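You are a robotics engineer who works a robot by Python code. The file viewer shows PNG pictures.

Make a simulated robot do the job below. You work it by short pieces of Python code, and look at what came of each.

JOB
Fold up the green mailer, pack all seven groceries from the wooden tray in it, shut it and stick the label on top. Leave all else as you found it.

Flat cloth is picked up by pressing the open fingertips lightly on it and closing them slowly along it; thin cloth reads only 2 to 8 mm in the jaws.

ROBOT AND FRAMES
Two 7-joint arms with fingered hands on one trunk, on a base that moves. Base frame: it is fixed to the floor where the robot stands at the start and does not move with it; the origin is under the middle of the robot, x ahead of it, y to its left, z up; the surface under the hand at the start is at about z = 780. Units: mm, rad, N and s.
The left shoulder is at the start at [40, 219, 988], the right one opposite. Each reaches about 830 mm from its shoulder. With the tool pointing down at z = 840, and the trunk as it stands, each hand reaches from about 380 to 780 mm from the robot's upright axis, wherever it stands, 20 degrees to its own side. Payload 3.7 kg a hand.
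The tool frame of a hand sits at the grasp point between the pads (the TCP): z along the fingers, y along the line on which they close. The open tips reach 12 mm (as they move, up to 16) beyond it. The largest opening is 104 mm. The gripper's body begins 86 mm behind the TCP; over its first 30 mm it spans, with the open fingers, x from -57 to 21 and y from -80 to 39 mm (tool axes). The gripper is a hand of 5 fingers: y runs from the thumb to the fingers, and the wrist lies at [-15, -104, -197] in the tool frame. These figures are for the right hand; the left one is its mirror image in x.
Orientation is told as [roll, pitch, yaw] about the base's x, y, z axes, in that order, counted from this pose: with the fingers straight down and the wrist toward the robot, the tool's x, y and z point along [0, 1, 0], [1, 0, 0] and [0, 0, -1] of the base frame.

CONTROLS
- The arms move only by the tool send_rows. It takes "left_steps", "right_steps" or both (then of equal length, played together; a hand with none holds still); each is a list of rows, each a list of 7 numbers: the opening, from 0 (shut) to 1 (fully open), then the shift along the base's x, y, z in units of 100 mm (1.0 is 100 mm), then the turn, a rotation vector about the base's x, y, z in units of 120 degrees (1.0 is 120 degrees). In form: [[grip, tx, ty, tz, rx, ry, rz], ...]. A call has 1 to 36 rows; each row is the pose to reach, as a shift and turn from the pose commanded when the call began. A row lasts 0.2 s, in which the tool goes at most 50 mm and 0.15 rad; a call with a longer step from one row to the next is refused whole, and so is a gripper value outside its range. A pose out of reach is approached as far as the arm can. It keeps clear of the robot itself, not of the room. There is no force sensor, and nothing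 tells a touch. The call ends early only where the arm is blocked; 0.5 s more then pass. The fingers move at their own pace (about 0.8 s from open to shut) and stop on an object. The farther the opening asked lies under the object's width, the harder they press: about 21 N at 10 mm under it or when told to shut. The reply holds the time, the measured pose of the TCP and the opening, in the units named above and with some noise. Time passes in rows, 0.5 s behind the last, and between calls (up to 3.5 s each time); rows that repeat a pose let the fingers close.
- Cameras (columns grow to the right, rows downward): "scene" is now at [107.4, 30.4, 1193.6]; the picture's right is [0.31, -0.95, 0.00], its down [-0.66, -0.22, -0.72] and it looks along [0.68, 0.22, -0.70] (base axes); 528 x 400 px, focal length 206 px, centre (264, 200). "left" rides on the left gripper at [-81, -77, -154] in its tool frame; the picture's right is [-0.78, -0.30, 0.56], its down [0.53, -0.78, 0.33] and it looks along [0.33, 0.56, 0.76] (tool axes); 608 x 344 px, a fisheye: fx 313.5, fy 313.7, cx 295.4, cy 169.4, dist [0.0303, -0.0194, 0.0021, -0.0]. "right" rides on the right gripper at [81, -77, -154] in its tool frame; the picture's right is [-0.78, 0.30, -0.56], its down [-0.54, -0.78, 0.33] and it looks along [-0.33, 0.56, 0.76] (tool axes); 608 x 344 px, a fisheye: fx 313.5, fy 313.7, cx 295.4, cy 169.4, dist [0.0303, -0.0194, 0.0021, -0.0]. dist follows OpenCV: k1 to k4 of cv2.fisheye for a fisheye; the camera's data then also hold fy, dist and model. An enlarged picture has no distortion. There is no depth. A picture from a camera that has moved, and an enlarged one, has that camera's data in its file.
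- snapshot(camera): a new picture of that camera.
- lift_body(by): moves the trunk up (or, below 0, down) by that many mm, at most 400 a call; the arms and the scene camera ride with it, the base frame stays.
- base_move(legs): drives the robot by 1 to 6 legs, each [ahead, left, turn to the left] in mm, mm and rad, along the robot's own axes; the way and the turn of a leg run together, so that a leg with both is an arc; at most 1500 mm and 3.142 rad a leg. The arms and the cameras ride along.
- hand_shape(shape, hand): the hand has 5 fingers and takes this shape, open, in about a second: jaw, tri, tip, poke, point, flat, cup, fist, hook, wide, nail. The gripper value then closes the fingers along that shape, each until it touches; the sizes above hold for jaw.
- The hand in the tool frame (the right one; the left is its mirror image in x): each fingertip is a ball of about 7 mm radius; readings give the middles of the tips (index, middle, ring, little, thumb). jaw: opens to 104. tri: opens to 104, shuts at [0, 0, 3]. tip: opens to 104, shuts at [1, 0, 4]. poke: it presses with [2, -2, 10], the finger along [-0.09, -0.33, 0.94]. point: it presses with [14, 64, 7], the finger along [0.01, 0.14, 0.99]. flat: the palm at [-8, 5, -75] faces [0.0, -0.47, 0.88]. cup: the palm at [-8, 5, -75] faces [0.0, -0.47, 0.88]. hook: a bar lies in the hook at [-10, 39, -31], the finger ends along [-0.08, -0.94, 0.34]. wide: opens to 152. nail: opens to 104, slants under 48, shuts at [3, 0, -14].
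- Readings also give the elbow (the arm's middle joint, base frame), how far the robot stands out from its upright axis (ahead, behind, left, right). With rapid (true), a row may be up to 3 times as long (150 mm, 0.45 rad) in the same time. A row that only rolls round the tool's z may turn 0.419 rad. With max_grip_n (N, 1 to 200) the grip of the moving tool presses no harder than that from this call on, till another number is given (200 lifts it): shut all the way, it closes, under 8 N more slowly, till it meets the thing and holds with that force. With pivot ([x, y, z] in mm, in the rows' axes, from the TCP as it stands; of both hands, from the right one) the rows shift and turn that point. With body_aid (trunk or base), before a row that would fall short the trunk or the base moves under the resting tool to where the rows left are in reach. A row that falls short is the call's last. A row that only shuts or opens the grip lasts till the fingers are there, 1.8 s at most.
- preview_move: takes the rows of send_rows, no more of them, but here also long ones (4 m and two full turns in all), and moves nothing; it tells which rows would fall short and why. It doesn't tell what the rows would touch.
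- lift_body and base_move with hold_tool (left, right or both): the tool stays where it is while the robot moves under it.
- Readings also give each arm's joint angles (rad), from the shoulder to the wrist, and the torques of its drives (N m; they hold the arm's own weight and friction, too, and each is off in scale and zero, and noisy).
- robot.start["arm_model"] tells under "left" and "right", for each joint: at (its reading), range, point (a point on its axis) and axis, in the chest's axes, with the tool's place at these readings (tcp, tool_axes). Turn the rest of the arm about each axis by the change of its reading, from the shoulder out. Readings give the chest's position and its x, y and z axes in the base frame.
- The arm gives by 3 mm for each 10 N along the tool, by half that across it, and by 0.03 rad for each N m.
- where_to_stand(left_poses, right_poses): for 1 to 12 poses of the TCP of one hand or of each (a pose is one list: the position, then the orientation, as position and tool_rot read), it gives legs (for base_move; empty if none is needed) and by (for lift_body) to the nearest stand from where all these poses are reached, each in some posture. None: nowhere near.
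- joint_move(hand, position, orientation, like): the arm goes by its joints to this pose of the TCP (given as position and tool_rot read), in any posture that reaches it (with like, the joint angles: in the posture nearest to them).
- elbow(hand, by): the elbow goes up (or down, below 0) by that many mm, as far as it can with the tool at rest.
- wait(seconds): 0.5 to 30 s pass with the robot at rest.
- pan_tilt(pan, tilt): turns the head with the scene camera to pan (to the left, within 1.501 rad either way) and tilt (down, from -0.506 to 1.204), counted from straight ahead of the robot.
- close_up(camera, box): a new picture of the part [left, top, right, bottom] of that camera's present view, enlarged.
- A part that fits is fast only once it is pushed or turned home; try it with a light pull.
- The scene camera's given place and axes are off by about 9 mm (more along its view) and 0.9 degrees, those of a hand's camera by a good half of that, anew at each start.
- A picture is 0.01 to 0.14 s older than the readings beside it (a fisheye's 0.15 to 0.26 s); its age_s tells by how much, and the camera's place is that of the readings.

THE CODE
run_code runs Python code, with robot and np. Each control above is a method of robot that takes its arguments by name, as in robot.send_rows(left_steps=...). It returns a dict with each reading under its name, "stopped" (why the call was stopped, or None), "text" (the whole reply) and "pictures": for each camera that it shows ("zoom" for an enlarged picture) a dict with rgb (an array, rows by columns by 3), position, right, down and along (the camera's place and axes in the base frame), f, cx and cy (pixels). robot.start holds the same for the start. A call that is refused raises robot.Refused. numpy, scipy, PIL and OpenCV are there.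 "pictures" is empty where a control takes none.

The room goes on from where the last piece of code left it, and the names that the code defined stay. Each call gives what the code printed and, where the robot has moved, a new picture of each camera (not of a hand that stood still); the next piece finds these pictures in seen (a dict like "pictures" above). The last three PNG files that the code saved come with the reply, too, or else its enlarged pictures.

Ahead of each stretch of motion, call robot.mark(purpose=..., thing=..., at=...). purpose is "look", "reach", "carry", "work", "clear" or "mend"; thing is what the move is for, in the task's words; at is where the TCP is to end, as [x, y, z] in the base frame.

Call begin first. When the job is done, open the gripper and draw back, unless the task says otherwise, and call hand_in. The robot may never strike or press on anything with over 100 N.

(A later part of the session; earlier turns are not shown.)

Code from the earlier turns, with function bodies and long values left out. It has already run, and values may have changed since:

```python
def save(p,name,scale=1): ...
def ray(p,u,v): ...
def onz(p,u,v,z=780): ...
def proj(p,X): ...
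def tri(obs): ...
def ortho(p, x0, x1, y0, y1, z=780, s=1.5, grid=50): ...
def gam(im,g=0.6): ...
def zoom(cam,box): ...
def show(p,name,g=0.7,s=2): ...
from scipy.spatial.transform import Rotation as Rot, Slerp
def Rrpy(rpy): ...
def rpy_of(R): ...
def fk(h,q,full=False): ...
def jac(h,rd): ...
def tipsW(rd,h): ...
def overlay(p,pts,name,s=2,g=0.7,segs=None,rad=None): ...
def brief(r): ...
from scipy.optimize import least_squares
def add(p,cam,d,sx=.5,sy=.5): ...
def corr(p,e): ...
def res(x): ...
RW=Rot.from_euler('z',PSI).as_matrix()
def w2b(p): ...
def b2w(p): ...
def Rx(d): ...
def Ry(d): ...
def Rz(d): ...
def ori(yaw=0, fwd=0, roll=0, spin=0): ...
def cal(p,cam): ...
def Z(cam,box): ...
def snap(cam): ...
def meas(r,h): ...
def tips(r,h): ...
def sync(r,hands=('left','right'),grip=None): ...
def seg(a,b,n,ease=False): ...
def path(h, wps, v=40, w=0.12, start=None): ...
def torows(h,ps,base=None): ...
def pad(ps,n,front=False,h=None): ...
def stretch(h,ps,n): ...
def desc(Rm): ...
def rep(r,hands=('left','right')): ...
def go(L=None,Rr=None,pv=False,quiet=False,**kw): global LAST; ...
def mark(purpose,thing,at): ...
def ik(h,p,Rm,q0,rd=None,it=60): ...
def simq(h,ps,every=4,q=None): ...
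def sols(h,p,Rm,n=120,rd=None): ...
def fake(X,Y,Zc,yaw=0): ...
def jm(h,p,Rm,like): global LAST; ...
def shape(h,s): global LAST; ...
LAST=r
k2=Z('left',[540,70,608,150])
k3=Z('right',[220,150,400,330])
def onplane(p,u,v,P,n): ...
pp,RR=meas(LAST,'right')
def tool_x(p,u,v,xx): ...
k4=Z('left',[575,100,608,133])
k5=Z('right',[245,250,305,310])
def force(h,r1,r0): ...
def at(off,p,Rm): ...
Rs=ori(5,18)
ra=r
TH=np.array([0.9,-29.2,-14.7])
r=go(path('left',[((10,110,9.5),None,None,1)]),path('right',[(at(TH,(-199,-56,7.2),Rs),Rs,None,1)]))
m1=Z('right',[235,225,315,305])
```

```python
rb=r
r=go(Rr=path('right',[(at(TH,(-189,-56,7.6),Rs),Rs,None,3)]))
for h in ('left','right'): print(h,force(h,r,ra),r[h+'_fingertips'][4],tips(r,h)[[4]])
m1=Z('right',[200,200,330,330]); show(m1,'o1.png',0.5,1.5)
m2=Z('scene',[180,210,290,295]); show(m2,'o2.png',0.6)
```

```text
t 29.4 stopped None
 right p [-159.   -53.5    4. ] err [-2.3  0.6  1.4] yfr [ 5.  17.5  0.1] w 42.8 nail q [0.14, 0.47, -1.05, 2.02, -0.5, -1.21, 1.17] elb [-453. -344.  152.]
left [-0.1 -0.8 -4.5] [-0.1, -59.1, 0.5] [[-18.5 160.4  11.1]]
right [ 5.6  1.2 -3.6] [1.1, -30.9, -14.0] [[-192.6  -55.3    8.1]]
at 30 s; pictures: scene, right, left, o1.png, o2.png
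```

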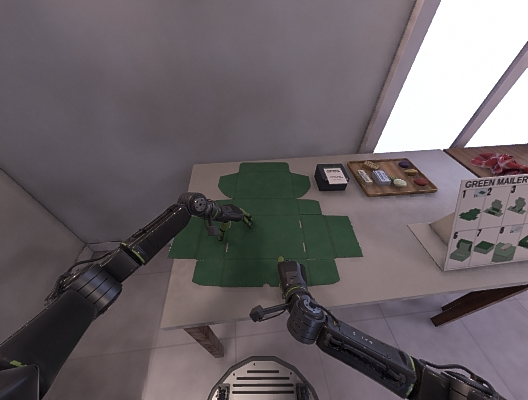

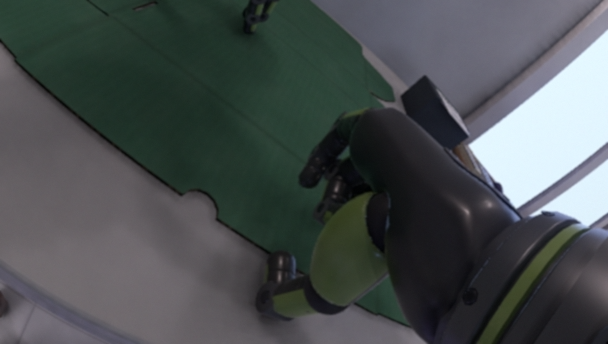

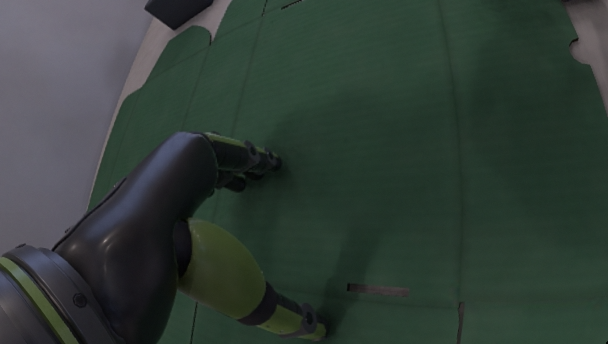

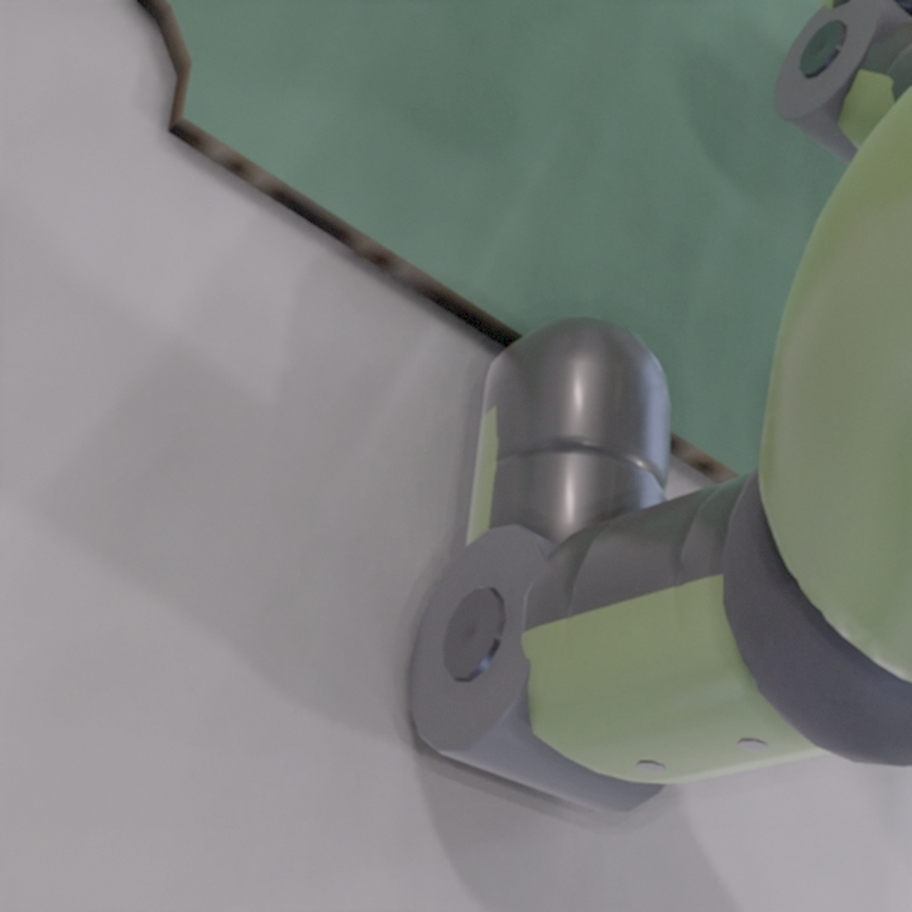

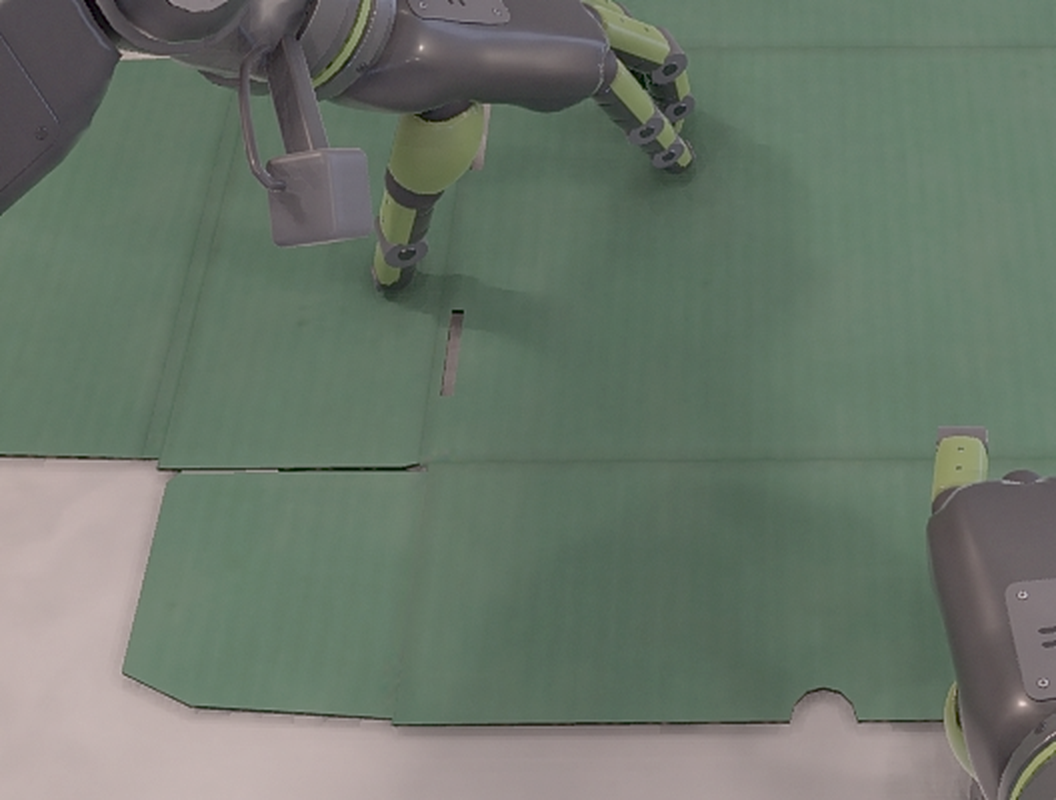

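```python
def arcF(a,rad=93.0,hx=-95.5,hz=3,y=-56,dz=4.6):
    a=np.radians(a);return np.array([hx-rad*np.cos(a),y,hz+rad*np.sin(a)+dz])
r=go(Rr=path('right',[(at(TH,arcF(a),Rs),Rs,None,1) for a in (2,4,7,10,14,18)]))
for h in ('left','right'): print(h,force(h,r,ra),r[h+'_fingertips'][4],tips(r,h)[[4]])
m1=Z('right',[200,200,330,330]); show(m1,'o1.png',0.5,1.5)
m2=Z('scene',[180,210,370,305]); show(m2,'o2.png',0.6)
```

```text
t 31.4 stopped None
 right p [-154.   -53.5   32. ] err [-2.3  0.6  0.6] yfr [ 4.9 17.8  0.1] w 43.6 nail q [0.17, 0.47, -1.03, 2.09, -0.45, -1.27, 1.11] elb [-440. -346.  154.]
left [-0.2  0.  -4.8] [-0.4, -56.3, 2.2] [[-18.5 157.2   9.5]]
right [ 3.3  1.9 -1.2] [1.1, -29.6, -15.4] [[-186.8  -55.2   37.6]]
at 32 s; pictures: scene, right, left, o1.png, o2.png
```

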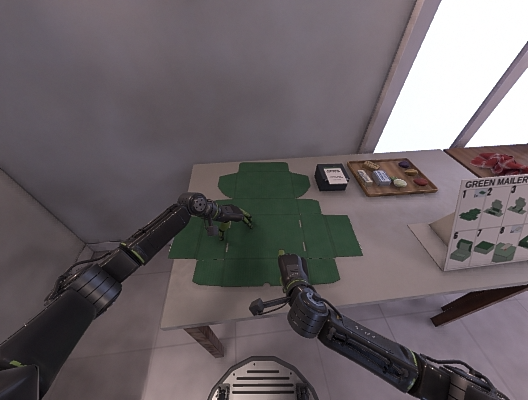

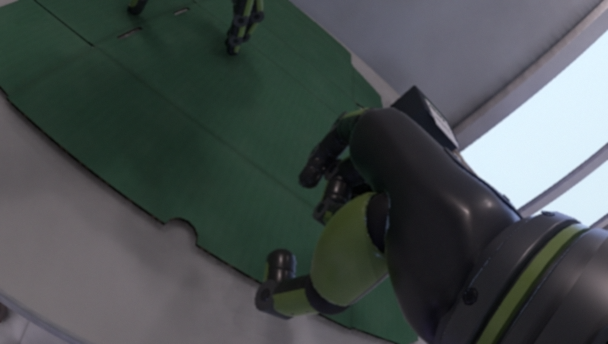

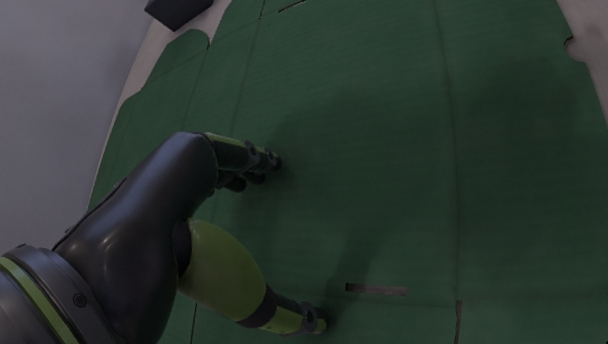

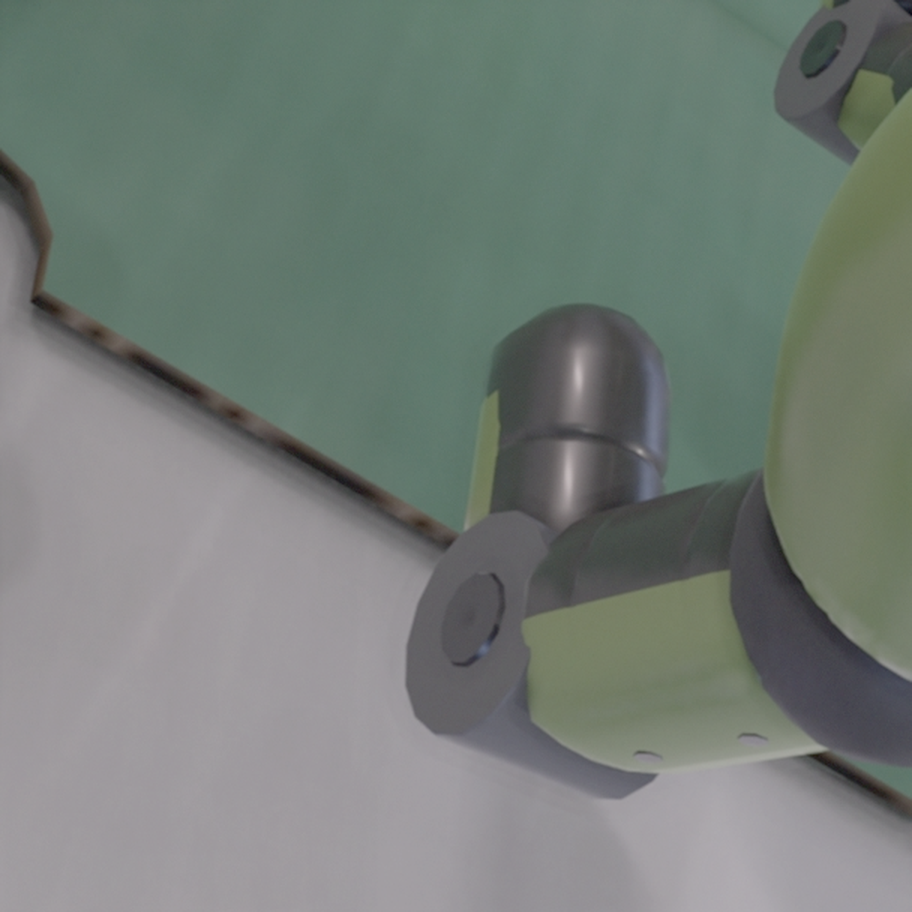

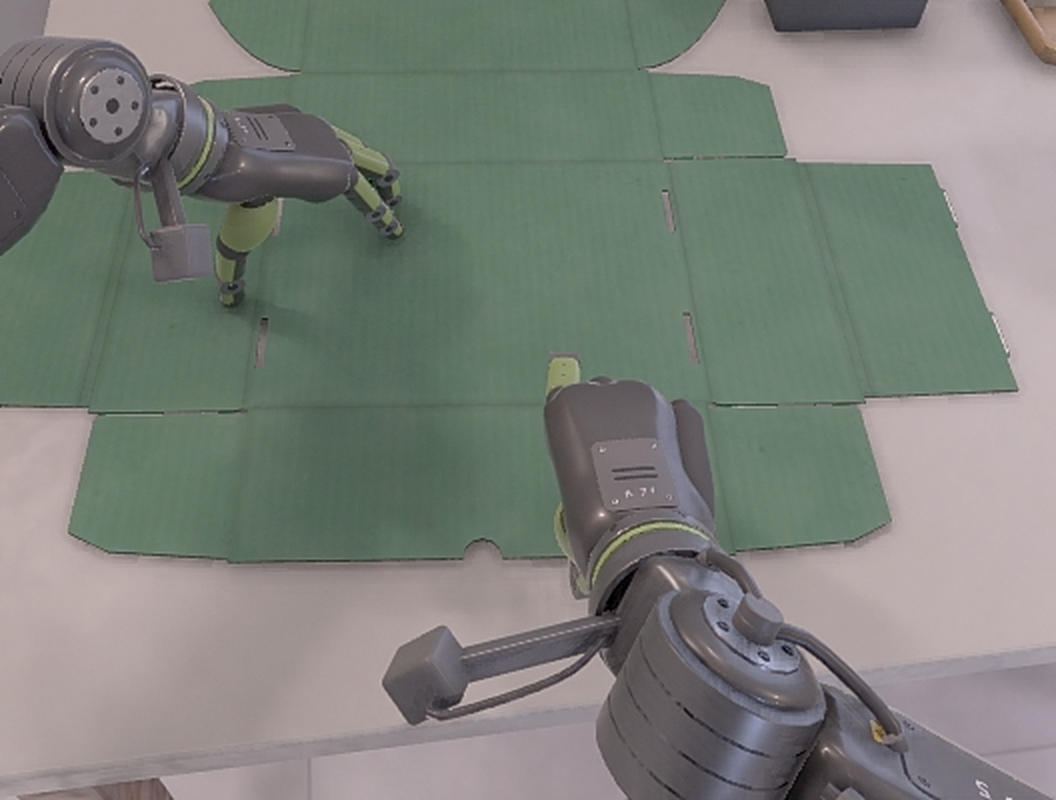

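```python
T0=3.0
def mir(poly): return [(x,-y) for x,y in poly]
earF=[(-100.5,141),(-100.5,229),(-103,232),(-171.6,232),(-183.2,207),(-188,141)]
earB=[(-x,y) for x,y in earF]
wing=[(193,133),(193,145),(200,163),(215,181),(240,200),(271,215.4),(342.5,215.4),(372,133)]
LO=[(-97.3,144),(-97.3,237),(97.3,237),(97.3,144)];LB=[(-94,237),(-94,245),(94,245),(94,237)]
LI=[(-94,245),(-91,333.7),(-68,333.7),(-66,338),(-37,338),(-35,333.7),(35,333.7),(37,338),(66,338),(68,333.7),(91,333.7),(94,245)]
PAN={ # parent, hinge point, axis (positive = fold up), polygon
'base':(None,None,None,[(-98.5,144),(98.5,144),(98.5,-144),(-98.5,-144)]),
'F':('base',(-98.5,0),(0,1),[(-98.5,141),(-189.2,141),(-189.2,11),(-178,0),(-189.2,-11),(-189.2,-141),(-98.5,-141)]),
'B':('base',(98.5,0),(0,-1),[(98.5,141),(192.5,141),(192.5,-141),(98.5,-141)]),
'eFL':('F',(0,141),(1,0),earF),'eFR':('F',(0,-141),(-1,0),mir(earF)),
'eBL':('B',(0,141),(1,0),earB),'eBR':('B',(0,-141),(-1,0),mir(earB)),
'lid':('B',(192.5,0),(0,-1),[(192.5,133),(378,133),(378,-133),(192.5,-133)]),
'wL':('lid',(0,133),(1,0),wing),'wR':('lid',(0,-133),(-1,0),mir(wing)),
'flap':('lid',(378,0),(0,-1),[(378,128),(440,128),(452,124),(457.5,112),(457.5,-112),(452,-124),(440,-128),(378,-128)]),
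'LO':('base',(0,144),(1,0),LO),'LB':('LO',(0,237),(1,0),LB),'LI':('LB',(0,245),(1,0),LI),
'RO':('base',(0,-144),(-1,0),mir(LO)),'RB':('RO',(0,-237),(-1,0),mir(LB)),'RI':('RB',(0,-245),(-1,0),mir(LI))}
ST=dict(x=0.,y=0.,yaw=0.,z=0.,pitch=0.,roll=0.,**{k:0. for k in PAN if k!='base'})
def frames(st):
    T={};M=np.eye(4);M[:3,:3]=Rz(st['yaw'])@Ry(st['pitch'])@Rx(st['roll']);M[:3,3]=[st['x'],st['y'],st['z']];T['base']=M
    for k,(par,hp,ax,_) in PAN.items():
        if par is None: continue
        Rm=Rot.from_rotvec(np.array([*ax,0.])*np.radians(st[k])).as_matrix();p=np.array([*hp,T0-1.5])
        M=np.eye(4);M[:3,:3]=Rm;M[:3,3]=p-Rm@p;T[k]=T[par]@M
    return T
def pt(k,x,y,h=0,st=None,T=None):
    T=T or frames(st or ST);return (T[k]@np.array([x,y,T0+h,1]))[:3]
def wire(st=None):
    T=frames(st or ST);S=[]
    for k,v in PAN.items():
        P=[pt(k,x,y,T=T) for x,y in v[3]];S+=list(zip(P,P[1:]+P[:1]))
    for sy in (1,-1):
        for sx in (1,-1): S.append((pt('base',33.5*sx,136.7*sy,T=T),pt('base',69*sx,136.7*sy,T=T)))
    return S
NP=dict(sLBf=('base',69,136.7),sLBn=('base',33.3,136.7),sLFf=('base',-34,136.7),sLFn=('base',-69.7,136.7),sRBf=('base',69,-136.7),sRBn=('base',33.3,-136.7),sRFf=('base',-34,-136.7),sRFn=('base',-69.7,-136.7),
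 FLc=('base',-98.5,141),FRc=('base',-98.5,-141),BLc=('base',98.5,141),BRc=('base',98.5,-141),FWl=('F',-189.2,141),FWr=('F',-189.2,-141),notchL=('F',-189.2,11),notchR=('F',-189.2,-11),
 BWl=('B',192.5,141),BWr=('B',192.5,-141),lidLc=('lid',192.5,133),lidRc=('lid',192.5,-133),lidLf=('lid',378,133),lidRf=('lid',378,-133),flapL=('flap',457.5,116),flapR=('flap',457.5,-116))
for s,sg in (('L',1),('R',-1)):
    NP.update({f'eF{s}1':(f'eF{s}',-171.6,232*sg),f'eF{s}2':(f'eF{s}',-183.2,207*sg),f'eF{s}0':(f'eF{s}',-101.5,231*sg),f'eB{s}1':(f'eB{s}',171.6,232*sg),f'eB{s}2':(f'eB{s}',183.2,207*sg),f'eB{s}0':(f'eB{s}',101.5,231*sg),
     f'{s}Ob':(f'{s}O',97.3,237*sg),f'{s}Of':(f'{s}O',-97.3,237*sg),f'{s}Ib':(f'{s}I',91,333.7*sg),f'{s}If':(f'{s}I',-91,333.7*sg),f'w{s}1':(f'w{s}',271,215.4*sg),f'w{s}2':(f'w{s}',342.5,215.4*sg)})
def fit(obs,free,upd=True,st0=None):
    st=dict(st0 or ST);O=[(p,k,u/s,v/s) for p,s,d in obs for k,(u,v) in d.items()]
    x00=np.array([st[k] for k in free])
    def f(x):
        st.update(zip(free,x));T=frames(st);o=[]
        for p,k,u,v in O:
            X=pt(*NP[k],T=T);o+=list((proj(p,X)[0]-[u,v])/p['f']*np.linalg.norm(X-p['position']))
        return np.r_[o,(x-x00)*0.005]
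    s=least_squares(f,x00,loss='soft_l1');e=f(s.x)[:2*len(O)].reshape(-1,2)
    print({k:round(float(v),1) for k,v in zip(free,s.x)},'res',{o[1]:round(float(np.hypot(*ee)),1) for o,ee in zip(O,e)})
    if upd: ST.update(st)
    return st
def ov(p,name,s=2,g=0.6,st=None,hands=True):
    overlay(p,np.vstack([tips(LAST,'left'),tips(LAST,'right')]) if hands else None,name,s=s,g=g,segs=wire(st),rad=7)
fit([(m2,2,dict(sRBf=(666,190),sRBn=(673,232),sRFf=(687,313),sRFn=(694,363),sLFf=(264,318),sLFn=(259,367),FLc=(245,410),FRc=(708,404),RIb=(932,164),RIf=(1017,389),FWl=(229,561),notchL=(465,558),notchR=(501,558),eFL1=(68,533),eFR1=(891,521),eBR1=(769,85)))],['x','y','yaw','F'])
ov(m2,'o1.png');ov(m1,'o2.png',1.5)
```

```text
{'x': 6.9, 'y': -0.0, 'yaw': 1.3, 'F': -0.6} res {'sRBf': 0.7, 'sRBn': 1.5, 'sRFf': 0.5, 'sRFn': 0.8, 'sLFf': 0.5, 'sLFn': 0.5, 'FLc': 0.7, 'FRc': 1.0, 'RIb': 1.0, 'RIf': 1.4, 'FWl': 1.4, 'notchL': 1.7, 'notchR': 0.6, 'eFL1': 0.7, 'eFR1': 0.4, 'eBR1': 0.5}
at 32 s; pictures: o1.png, o2.png
```

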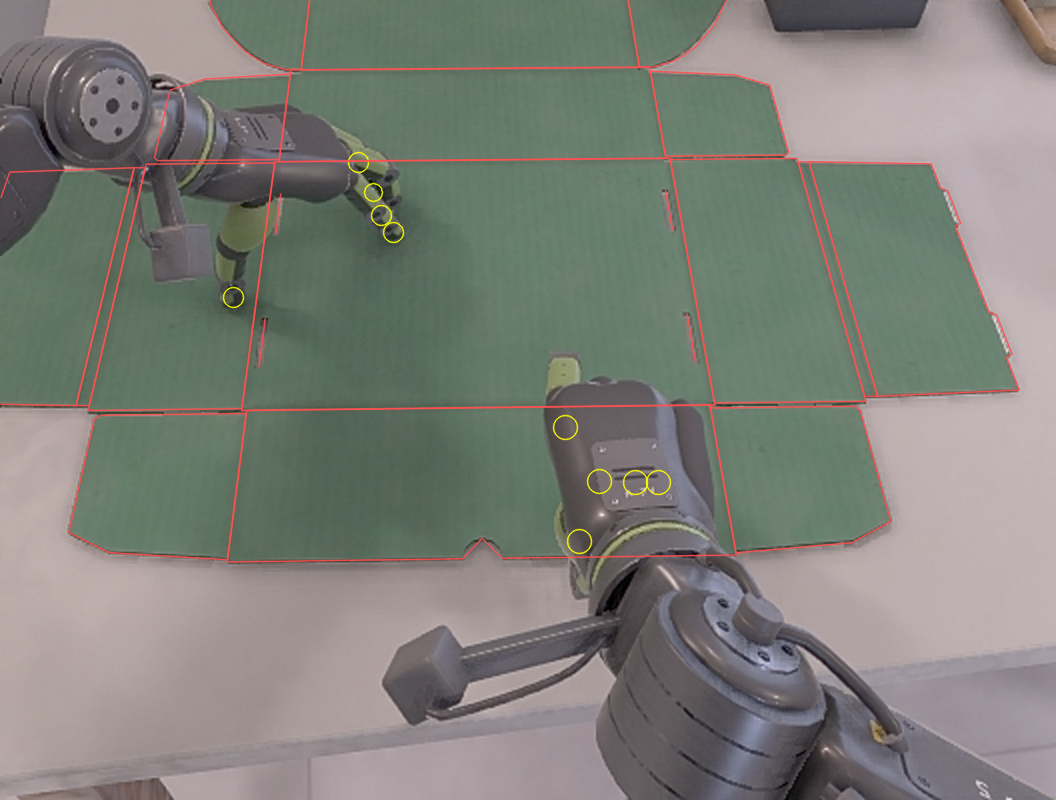

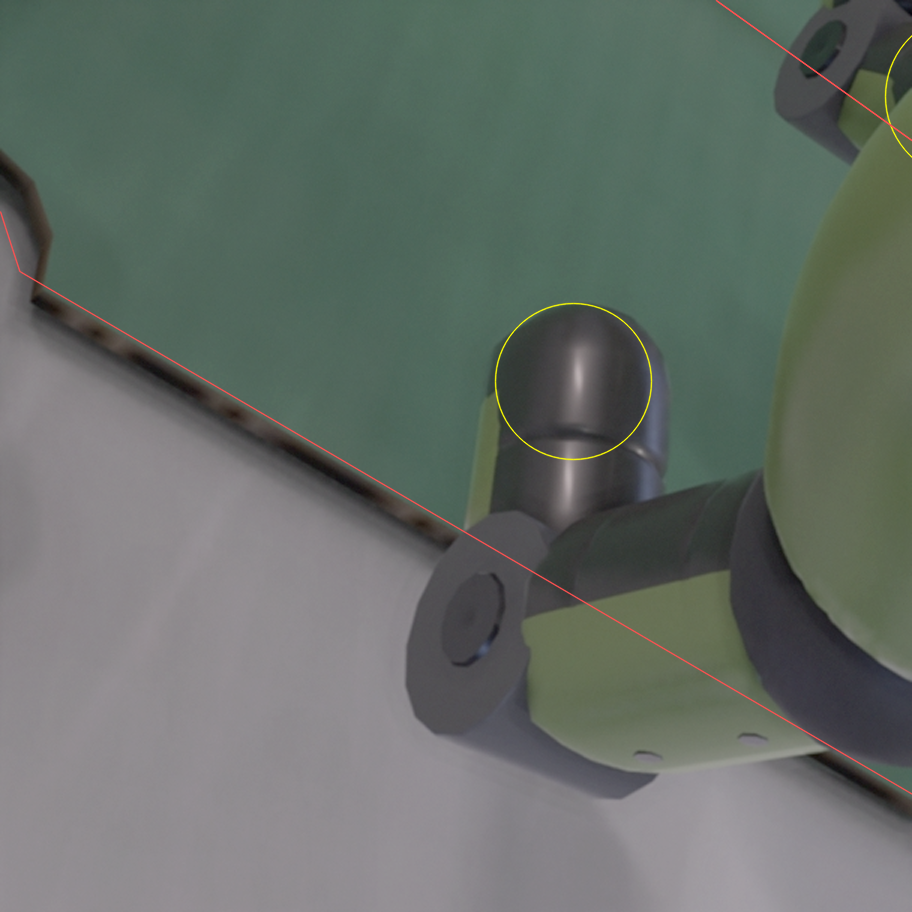

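```python
n1=Z('right',[150,195,215,260]); ov(n1,'o1.png',1.5,0.5)
n2=Z('left',[545,15,608,80]); ov(n2,'o2.png',1.5,0.45)
n3=Z('right',[0,20,120,140]); ov(n3,'o3.png',1.5,0.5)
```

```text
at 36 s; pictures: o1.png, o2.png, o3.png
```

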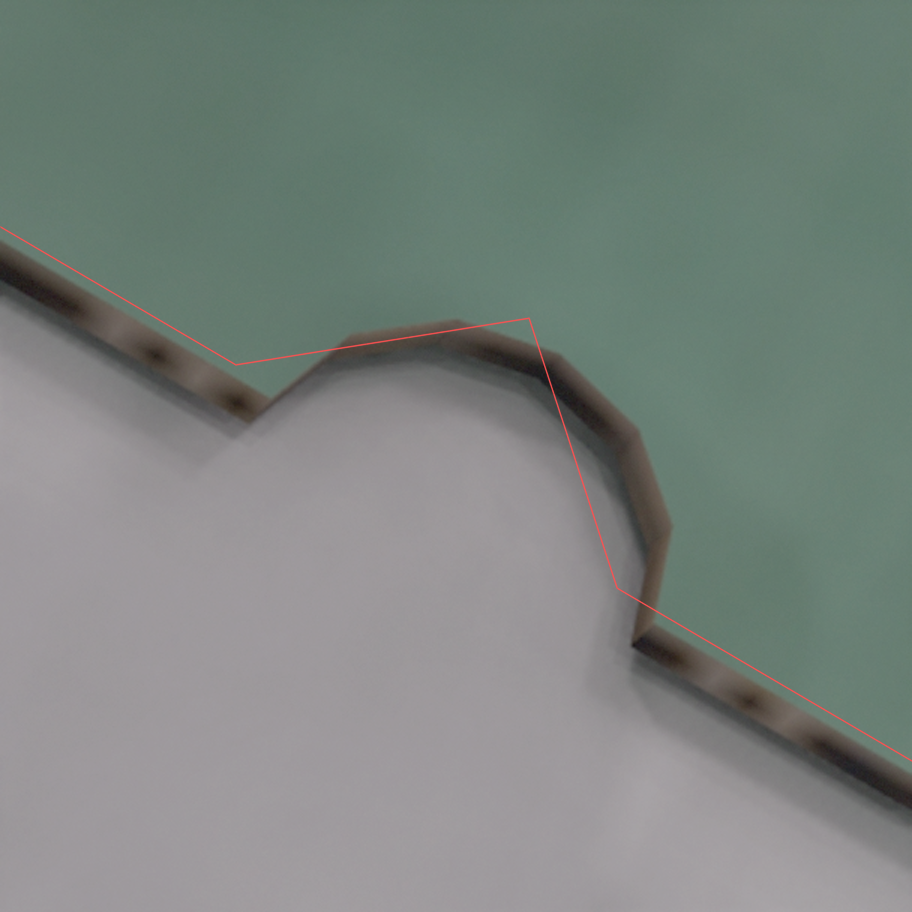

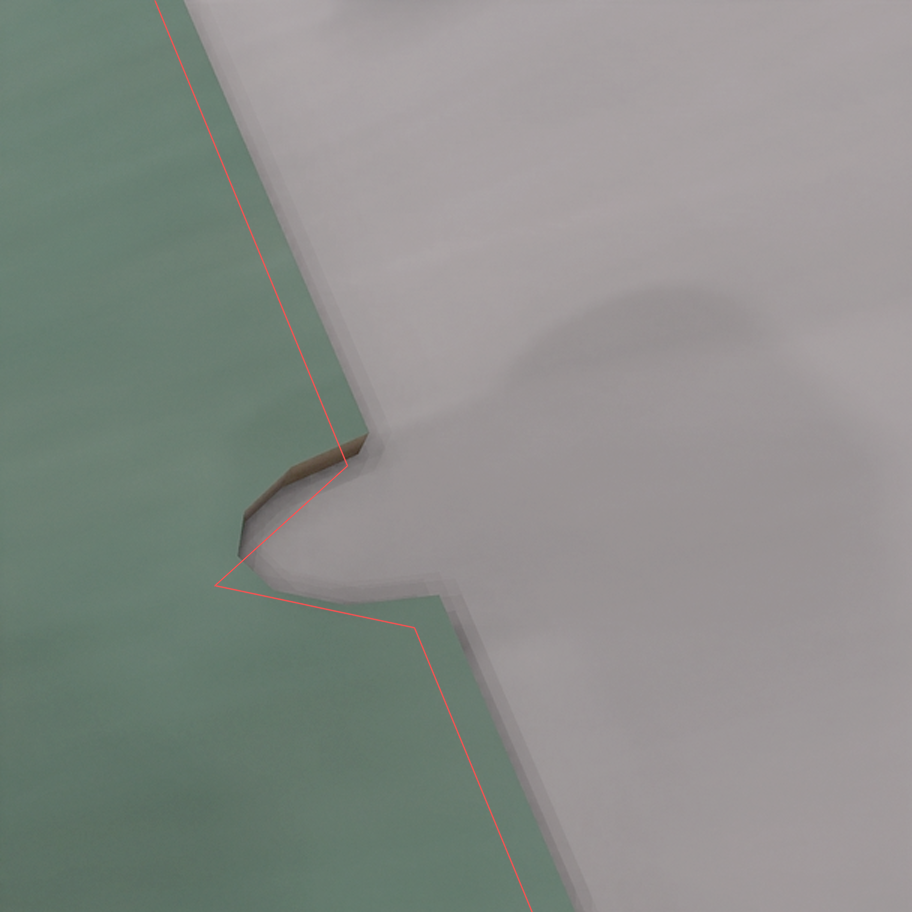

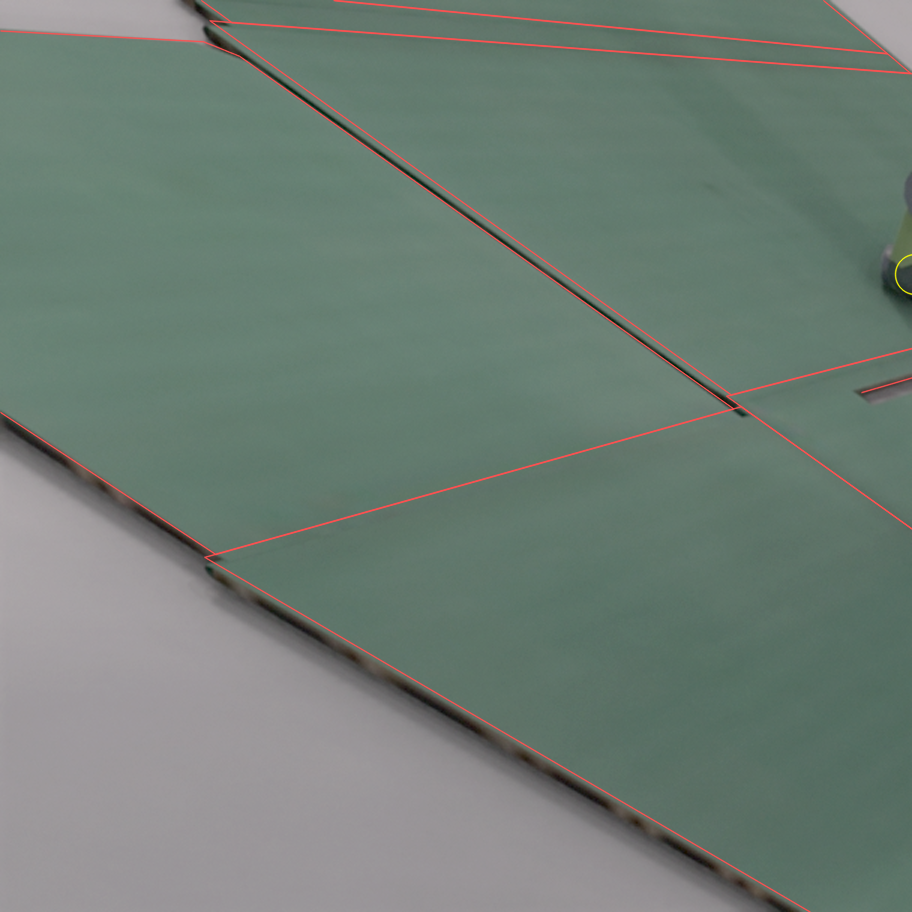

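```python
mark('mend','front wall of the mailer',at(TH,(-184,-56,7),Rs))
Rs=ori(2,6)
r=go(path('left',[((10,110,8),None,None,3)]),path('right',[(at(TH,(-197,-56,16),Rs),Rs,None,2),(at(TH,(-195,-56,7.8),Rs),Rs,None,2)]))
rb=r
for h in ('left','right'): print(h,force(h,r,ra),r[h+'_fingertips'][4],tips(r,h)[[4]])
m1=Z('right',[235,225,315,305]); ov(m1,'o1.png',1.5,0.5)
r=go(Rr=path('right',[(at(TH,(-183,-56,7.8),Rs),Rs,None,3)]))
for h in ('left','right'): print(h,force(h,r,ra),r[h+'_fingertips'][4],tips(r,h)[[4]])
m1=Z('right',[235,225,315,305]); ov(m1,'o2.png',1.5,0.5)
m2=Z('scene',[180,210,370,305]); ov(m2,'o3.png')
```

```text
t 36.9 stopped None
 left p [ 10.4 109.1  12.7] err [ 0.4 -0.9  4.7] yfr [-59.8   1.1   0. ] w 94.4 jaw q [0.76, 0.43, -0.87, 1.2, 1.2, -0.97, -0.66] elb [-294.  344.  233.]
 right p [-163.8  -56.5   -3.9] err [ 0.6 -0.7 -0.1] yfr [2.  5.8 0.1] w 43.6 nail q [0.2, 0.42, -1.0, 2.01, -0.25, -1.36, 1.06] elb [-430. -330.  150.]
left [ 1.6 -0.8 -8.4] [-1.6, -55.3, 2.2] [[-18.8 156.1   9.4]]
right [ 4.1  3.4 -2.8] [1.1, -29.6, -15.4] [[-194.8  -56.5    8.4]]
t 38.4 stopped None
 right p [-153.9  -56.9   -3.5] err [-1.5 -1.1  0.3] yfr [1.9 5.8 0. ] w 44.3 nail q [0.22, 0.41, -0.98, 1.99, -0.23, -1.35, 1.05] elb [-425. -329.  151.]
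left [ 1.1 -0.3 -8.1] [-0.3, -56.0, 2.0] [[-18.2 157.3   9.6]]
right [ 9.   4.  -3.6] [1.4, -30.8, -14.5] [[-186.1  -56.6    7.8]]
at 39 s; pictures: scene, right, o1.png, o2.png, o3.png
```

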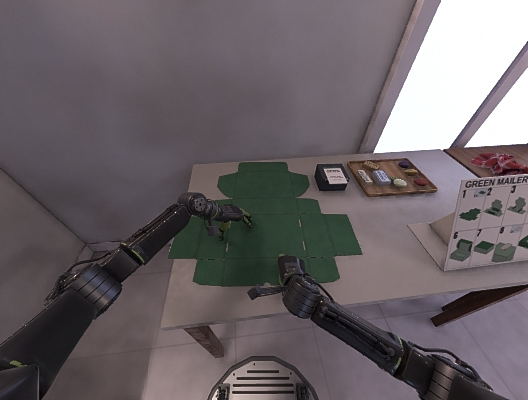

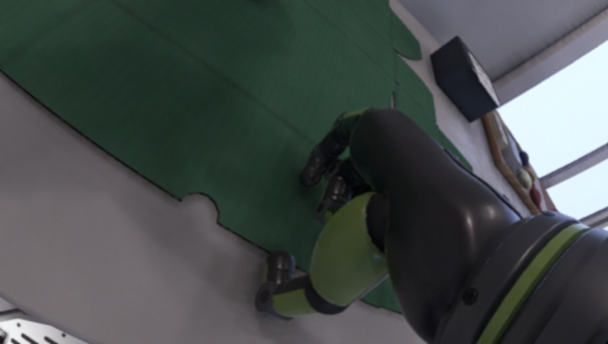

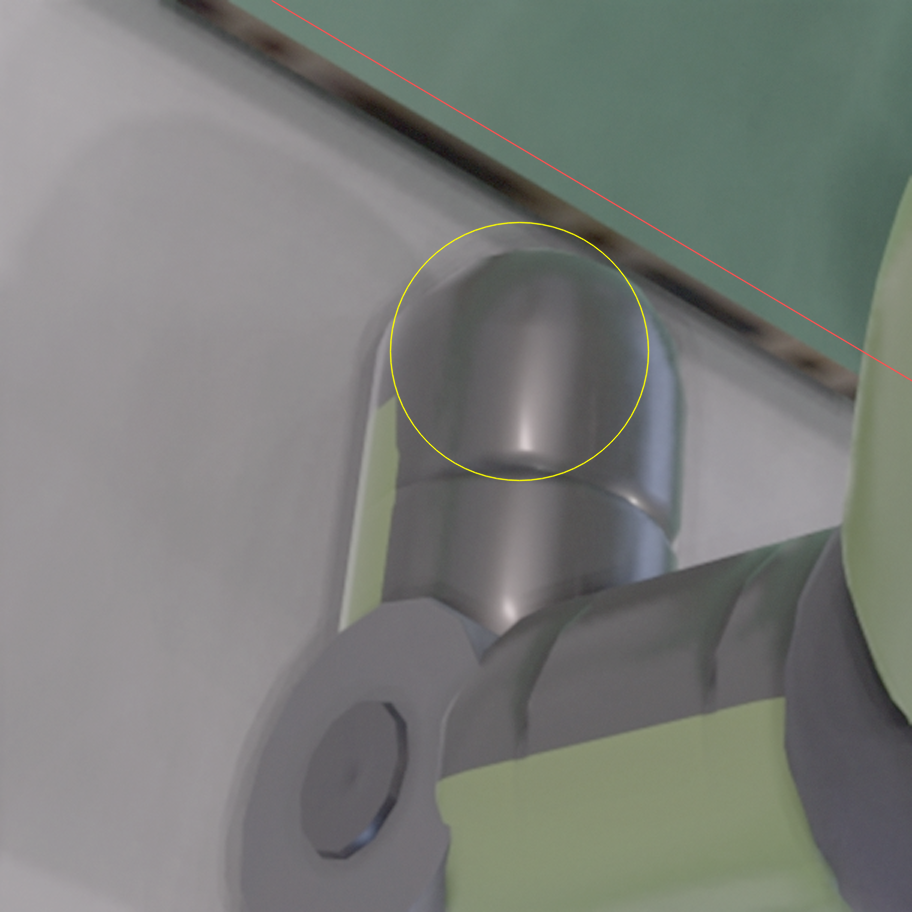

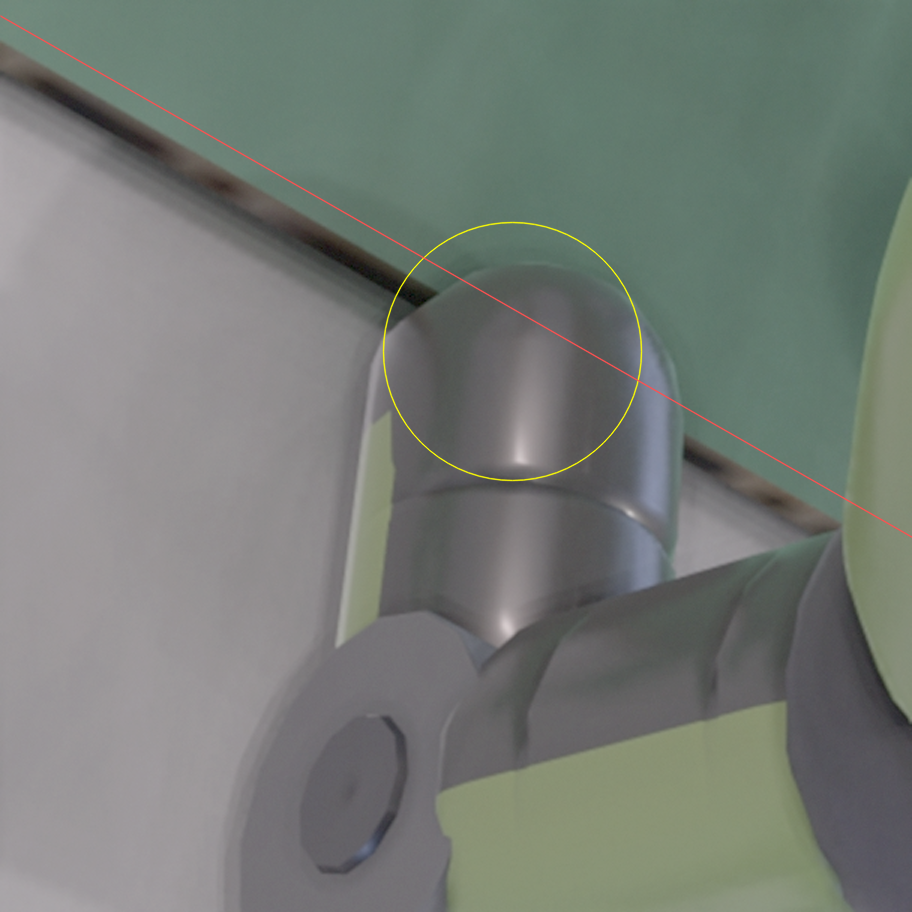

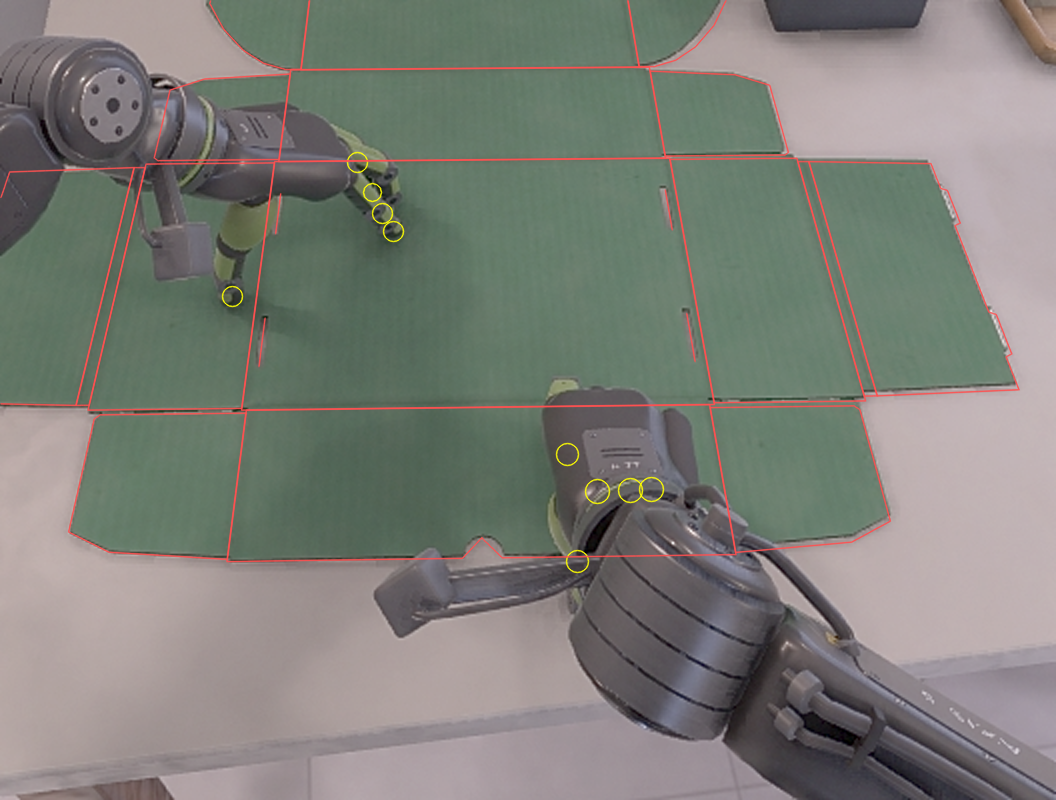

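```python
mark('work','front wall of the mailer',at(TH,(-178,-56,30),Rs))
def arcF(a,rad=93.5,hx=-88.7,hz=1.5,y=-56,dz=6.3):
    a=np.radians(a);return np.array([hx-rad*np.cos(a),y,hz+rad*np.sin(a)+dz])
r=go(Rr=path('right',[(at(TH,arcF(a,rad),Rs),Rs,None,1) for a,rad in ((1.5,93.5),(3,93),(5,92.5),(7,92),(9,92),(12,91.5))]))
for h in ('left','right'): print(h,force(h,r,ra),r[h+'_fingertips'][4],tips(r,h)[[4]])
m1=Z('right',[200,200,330,330]); ov(m1,'o1.png',1.5,0.5)
m2=Z('scene',[180,210,370,305]); ov(m2,'o2.png')
```

```text
t 41.0 stopped None
 right p [-148.7  -56.5   16. ] err [-1.1 -0.7  0.7] yfr [ 1.9  6.  -0.1] w 42.8 nail q [0.24, 0.41, -0.96, 2.03, -0.2, -1.41, 1.02] elb [-417. -326.  152.]
left [-1.3  0.2 -7.4] [0.4, -55.9, 0.5] [[-15.9 157.1  10.4]]
right [ 4.   1.4 -0.1] [0.3, -30.0, -15.2] [[-180.1  -57.2   28. ]]
at 42 s; pictures: scene, right, o1.png, o2.png
```

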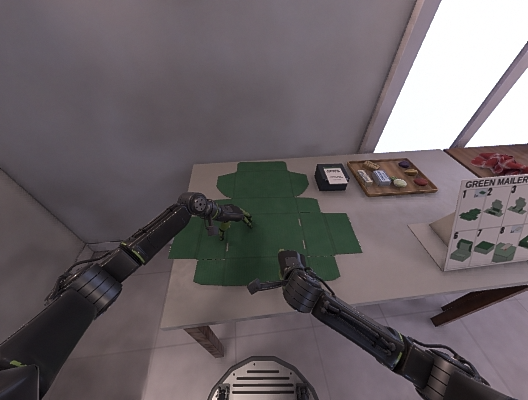

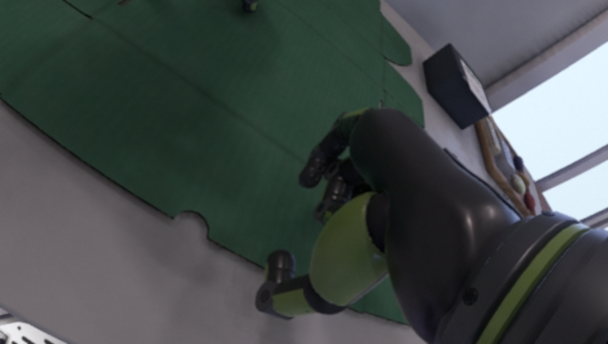

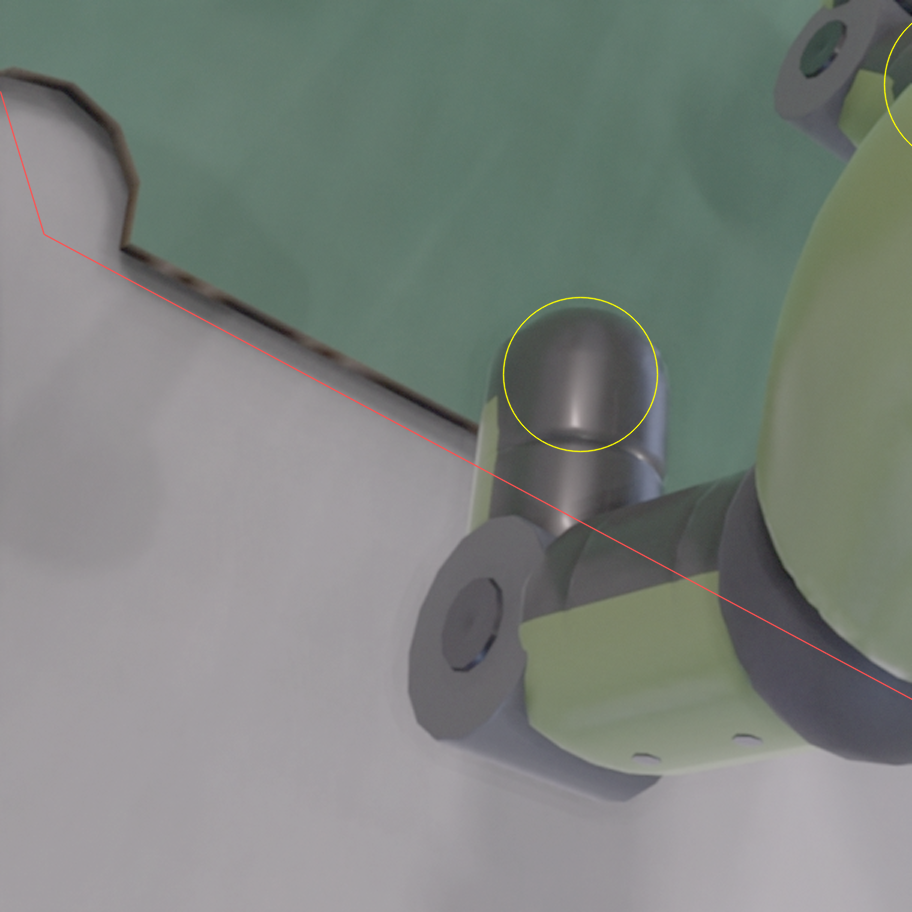

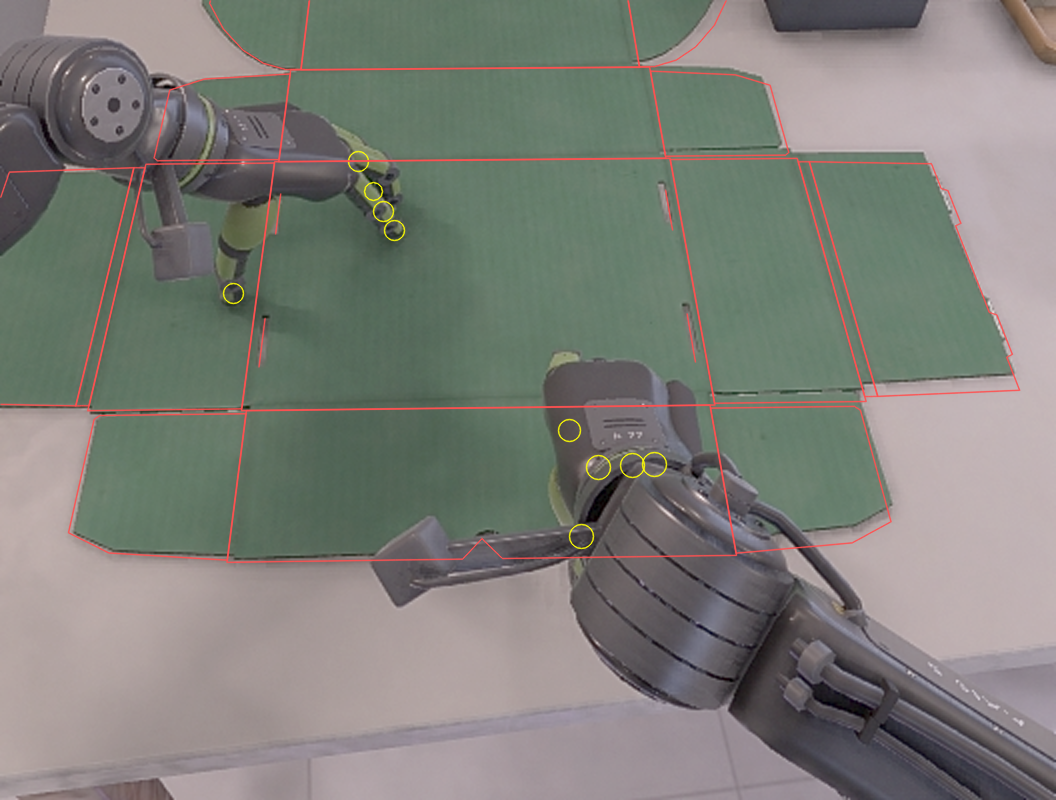

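```python
n1=Z('right',[0,0,260,260]); show(n1,'o1.png',0.5,1.5)
n2=Z('left',[400,0,608,344]); show(n2,'o2.png',0.45,1.5)
show(m2,'o3.png',0.6)
```

```text
at 44 s; pictures: o1.png, o2.png, o3.png
```

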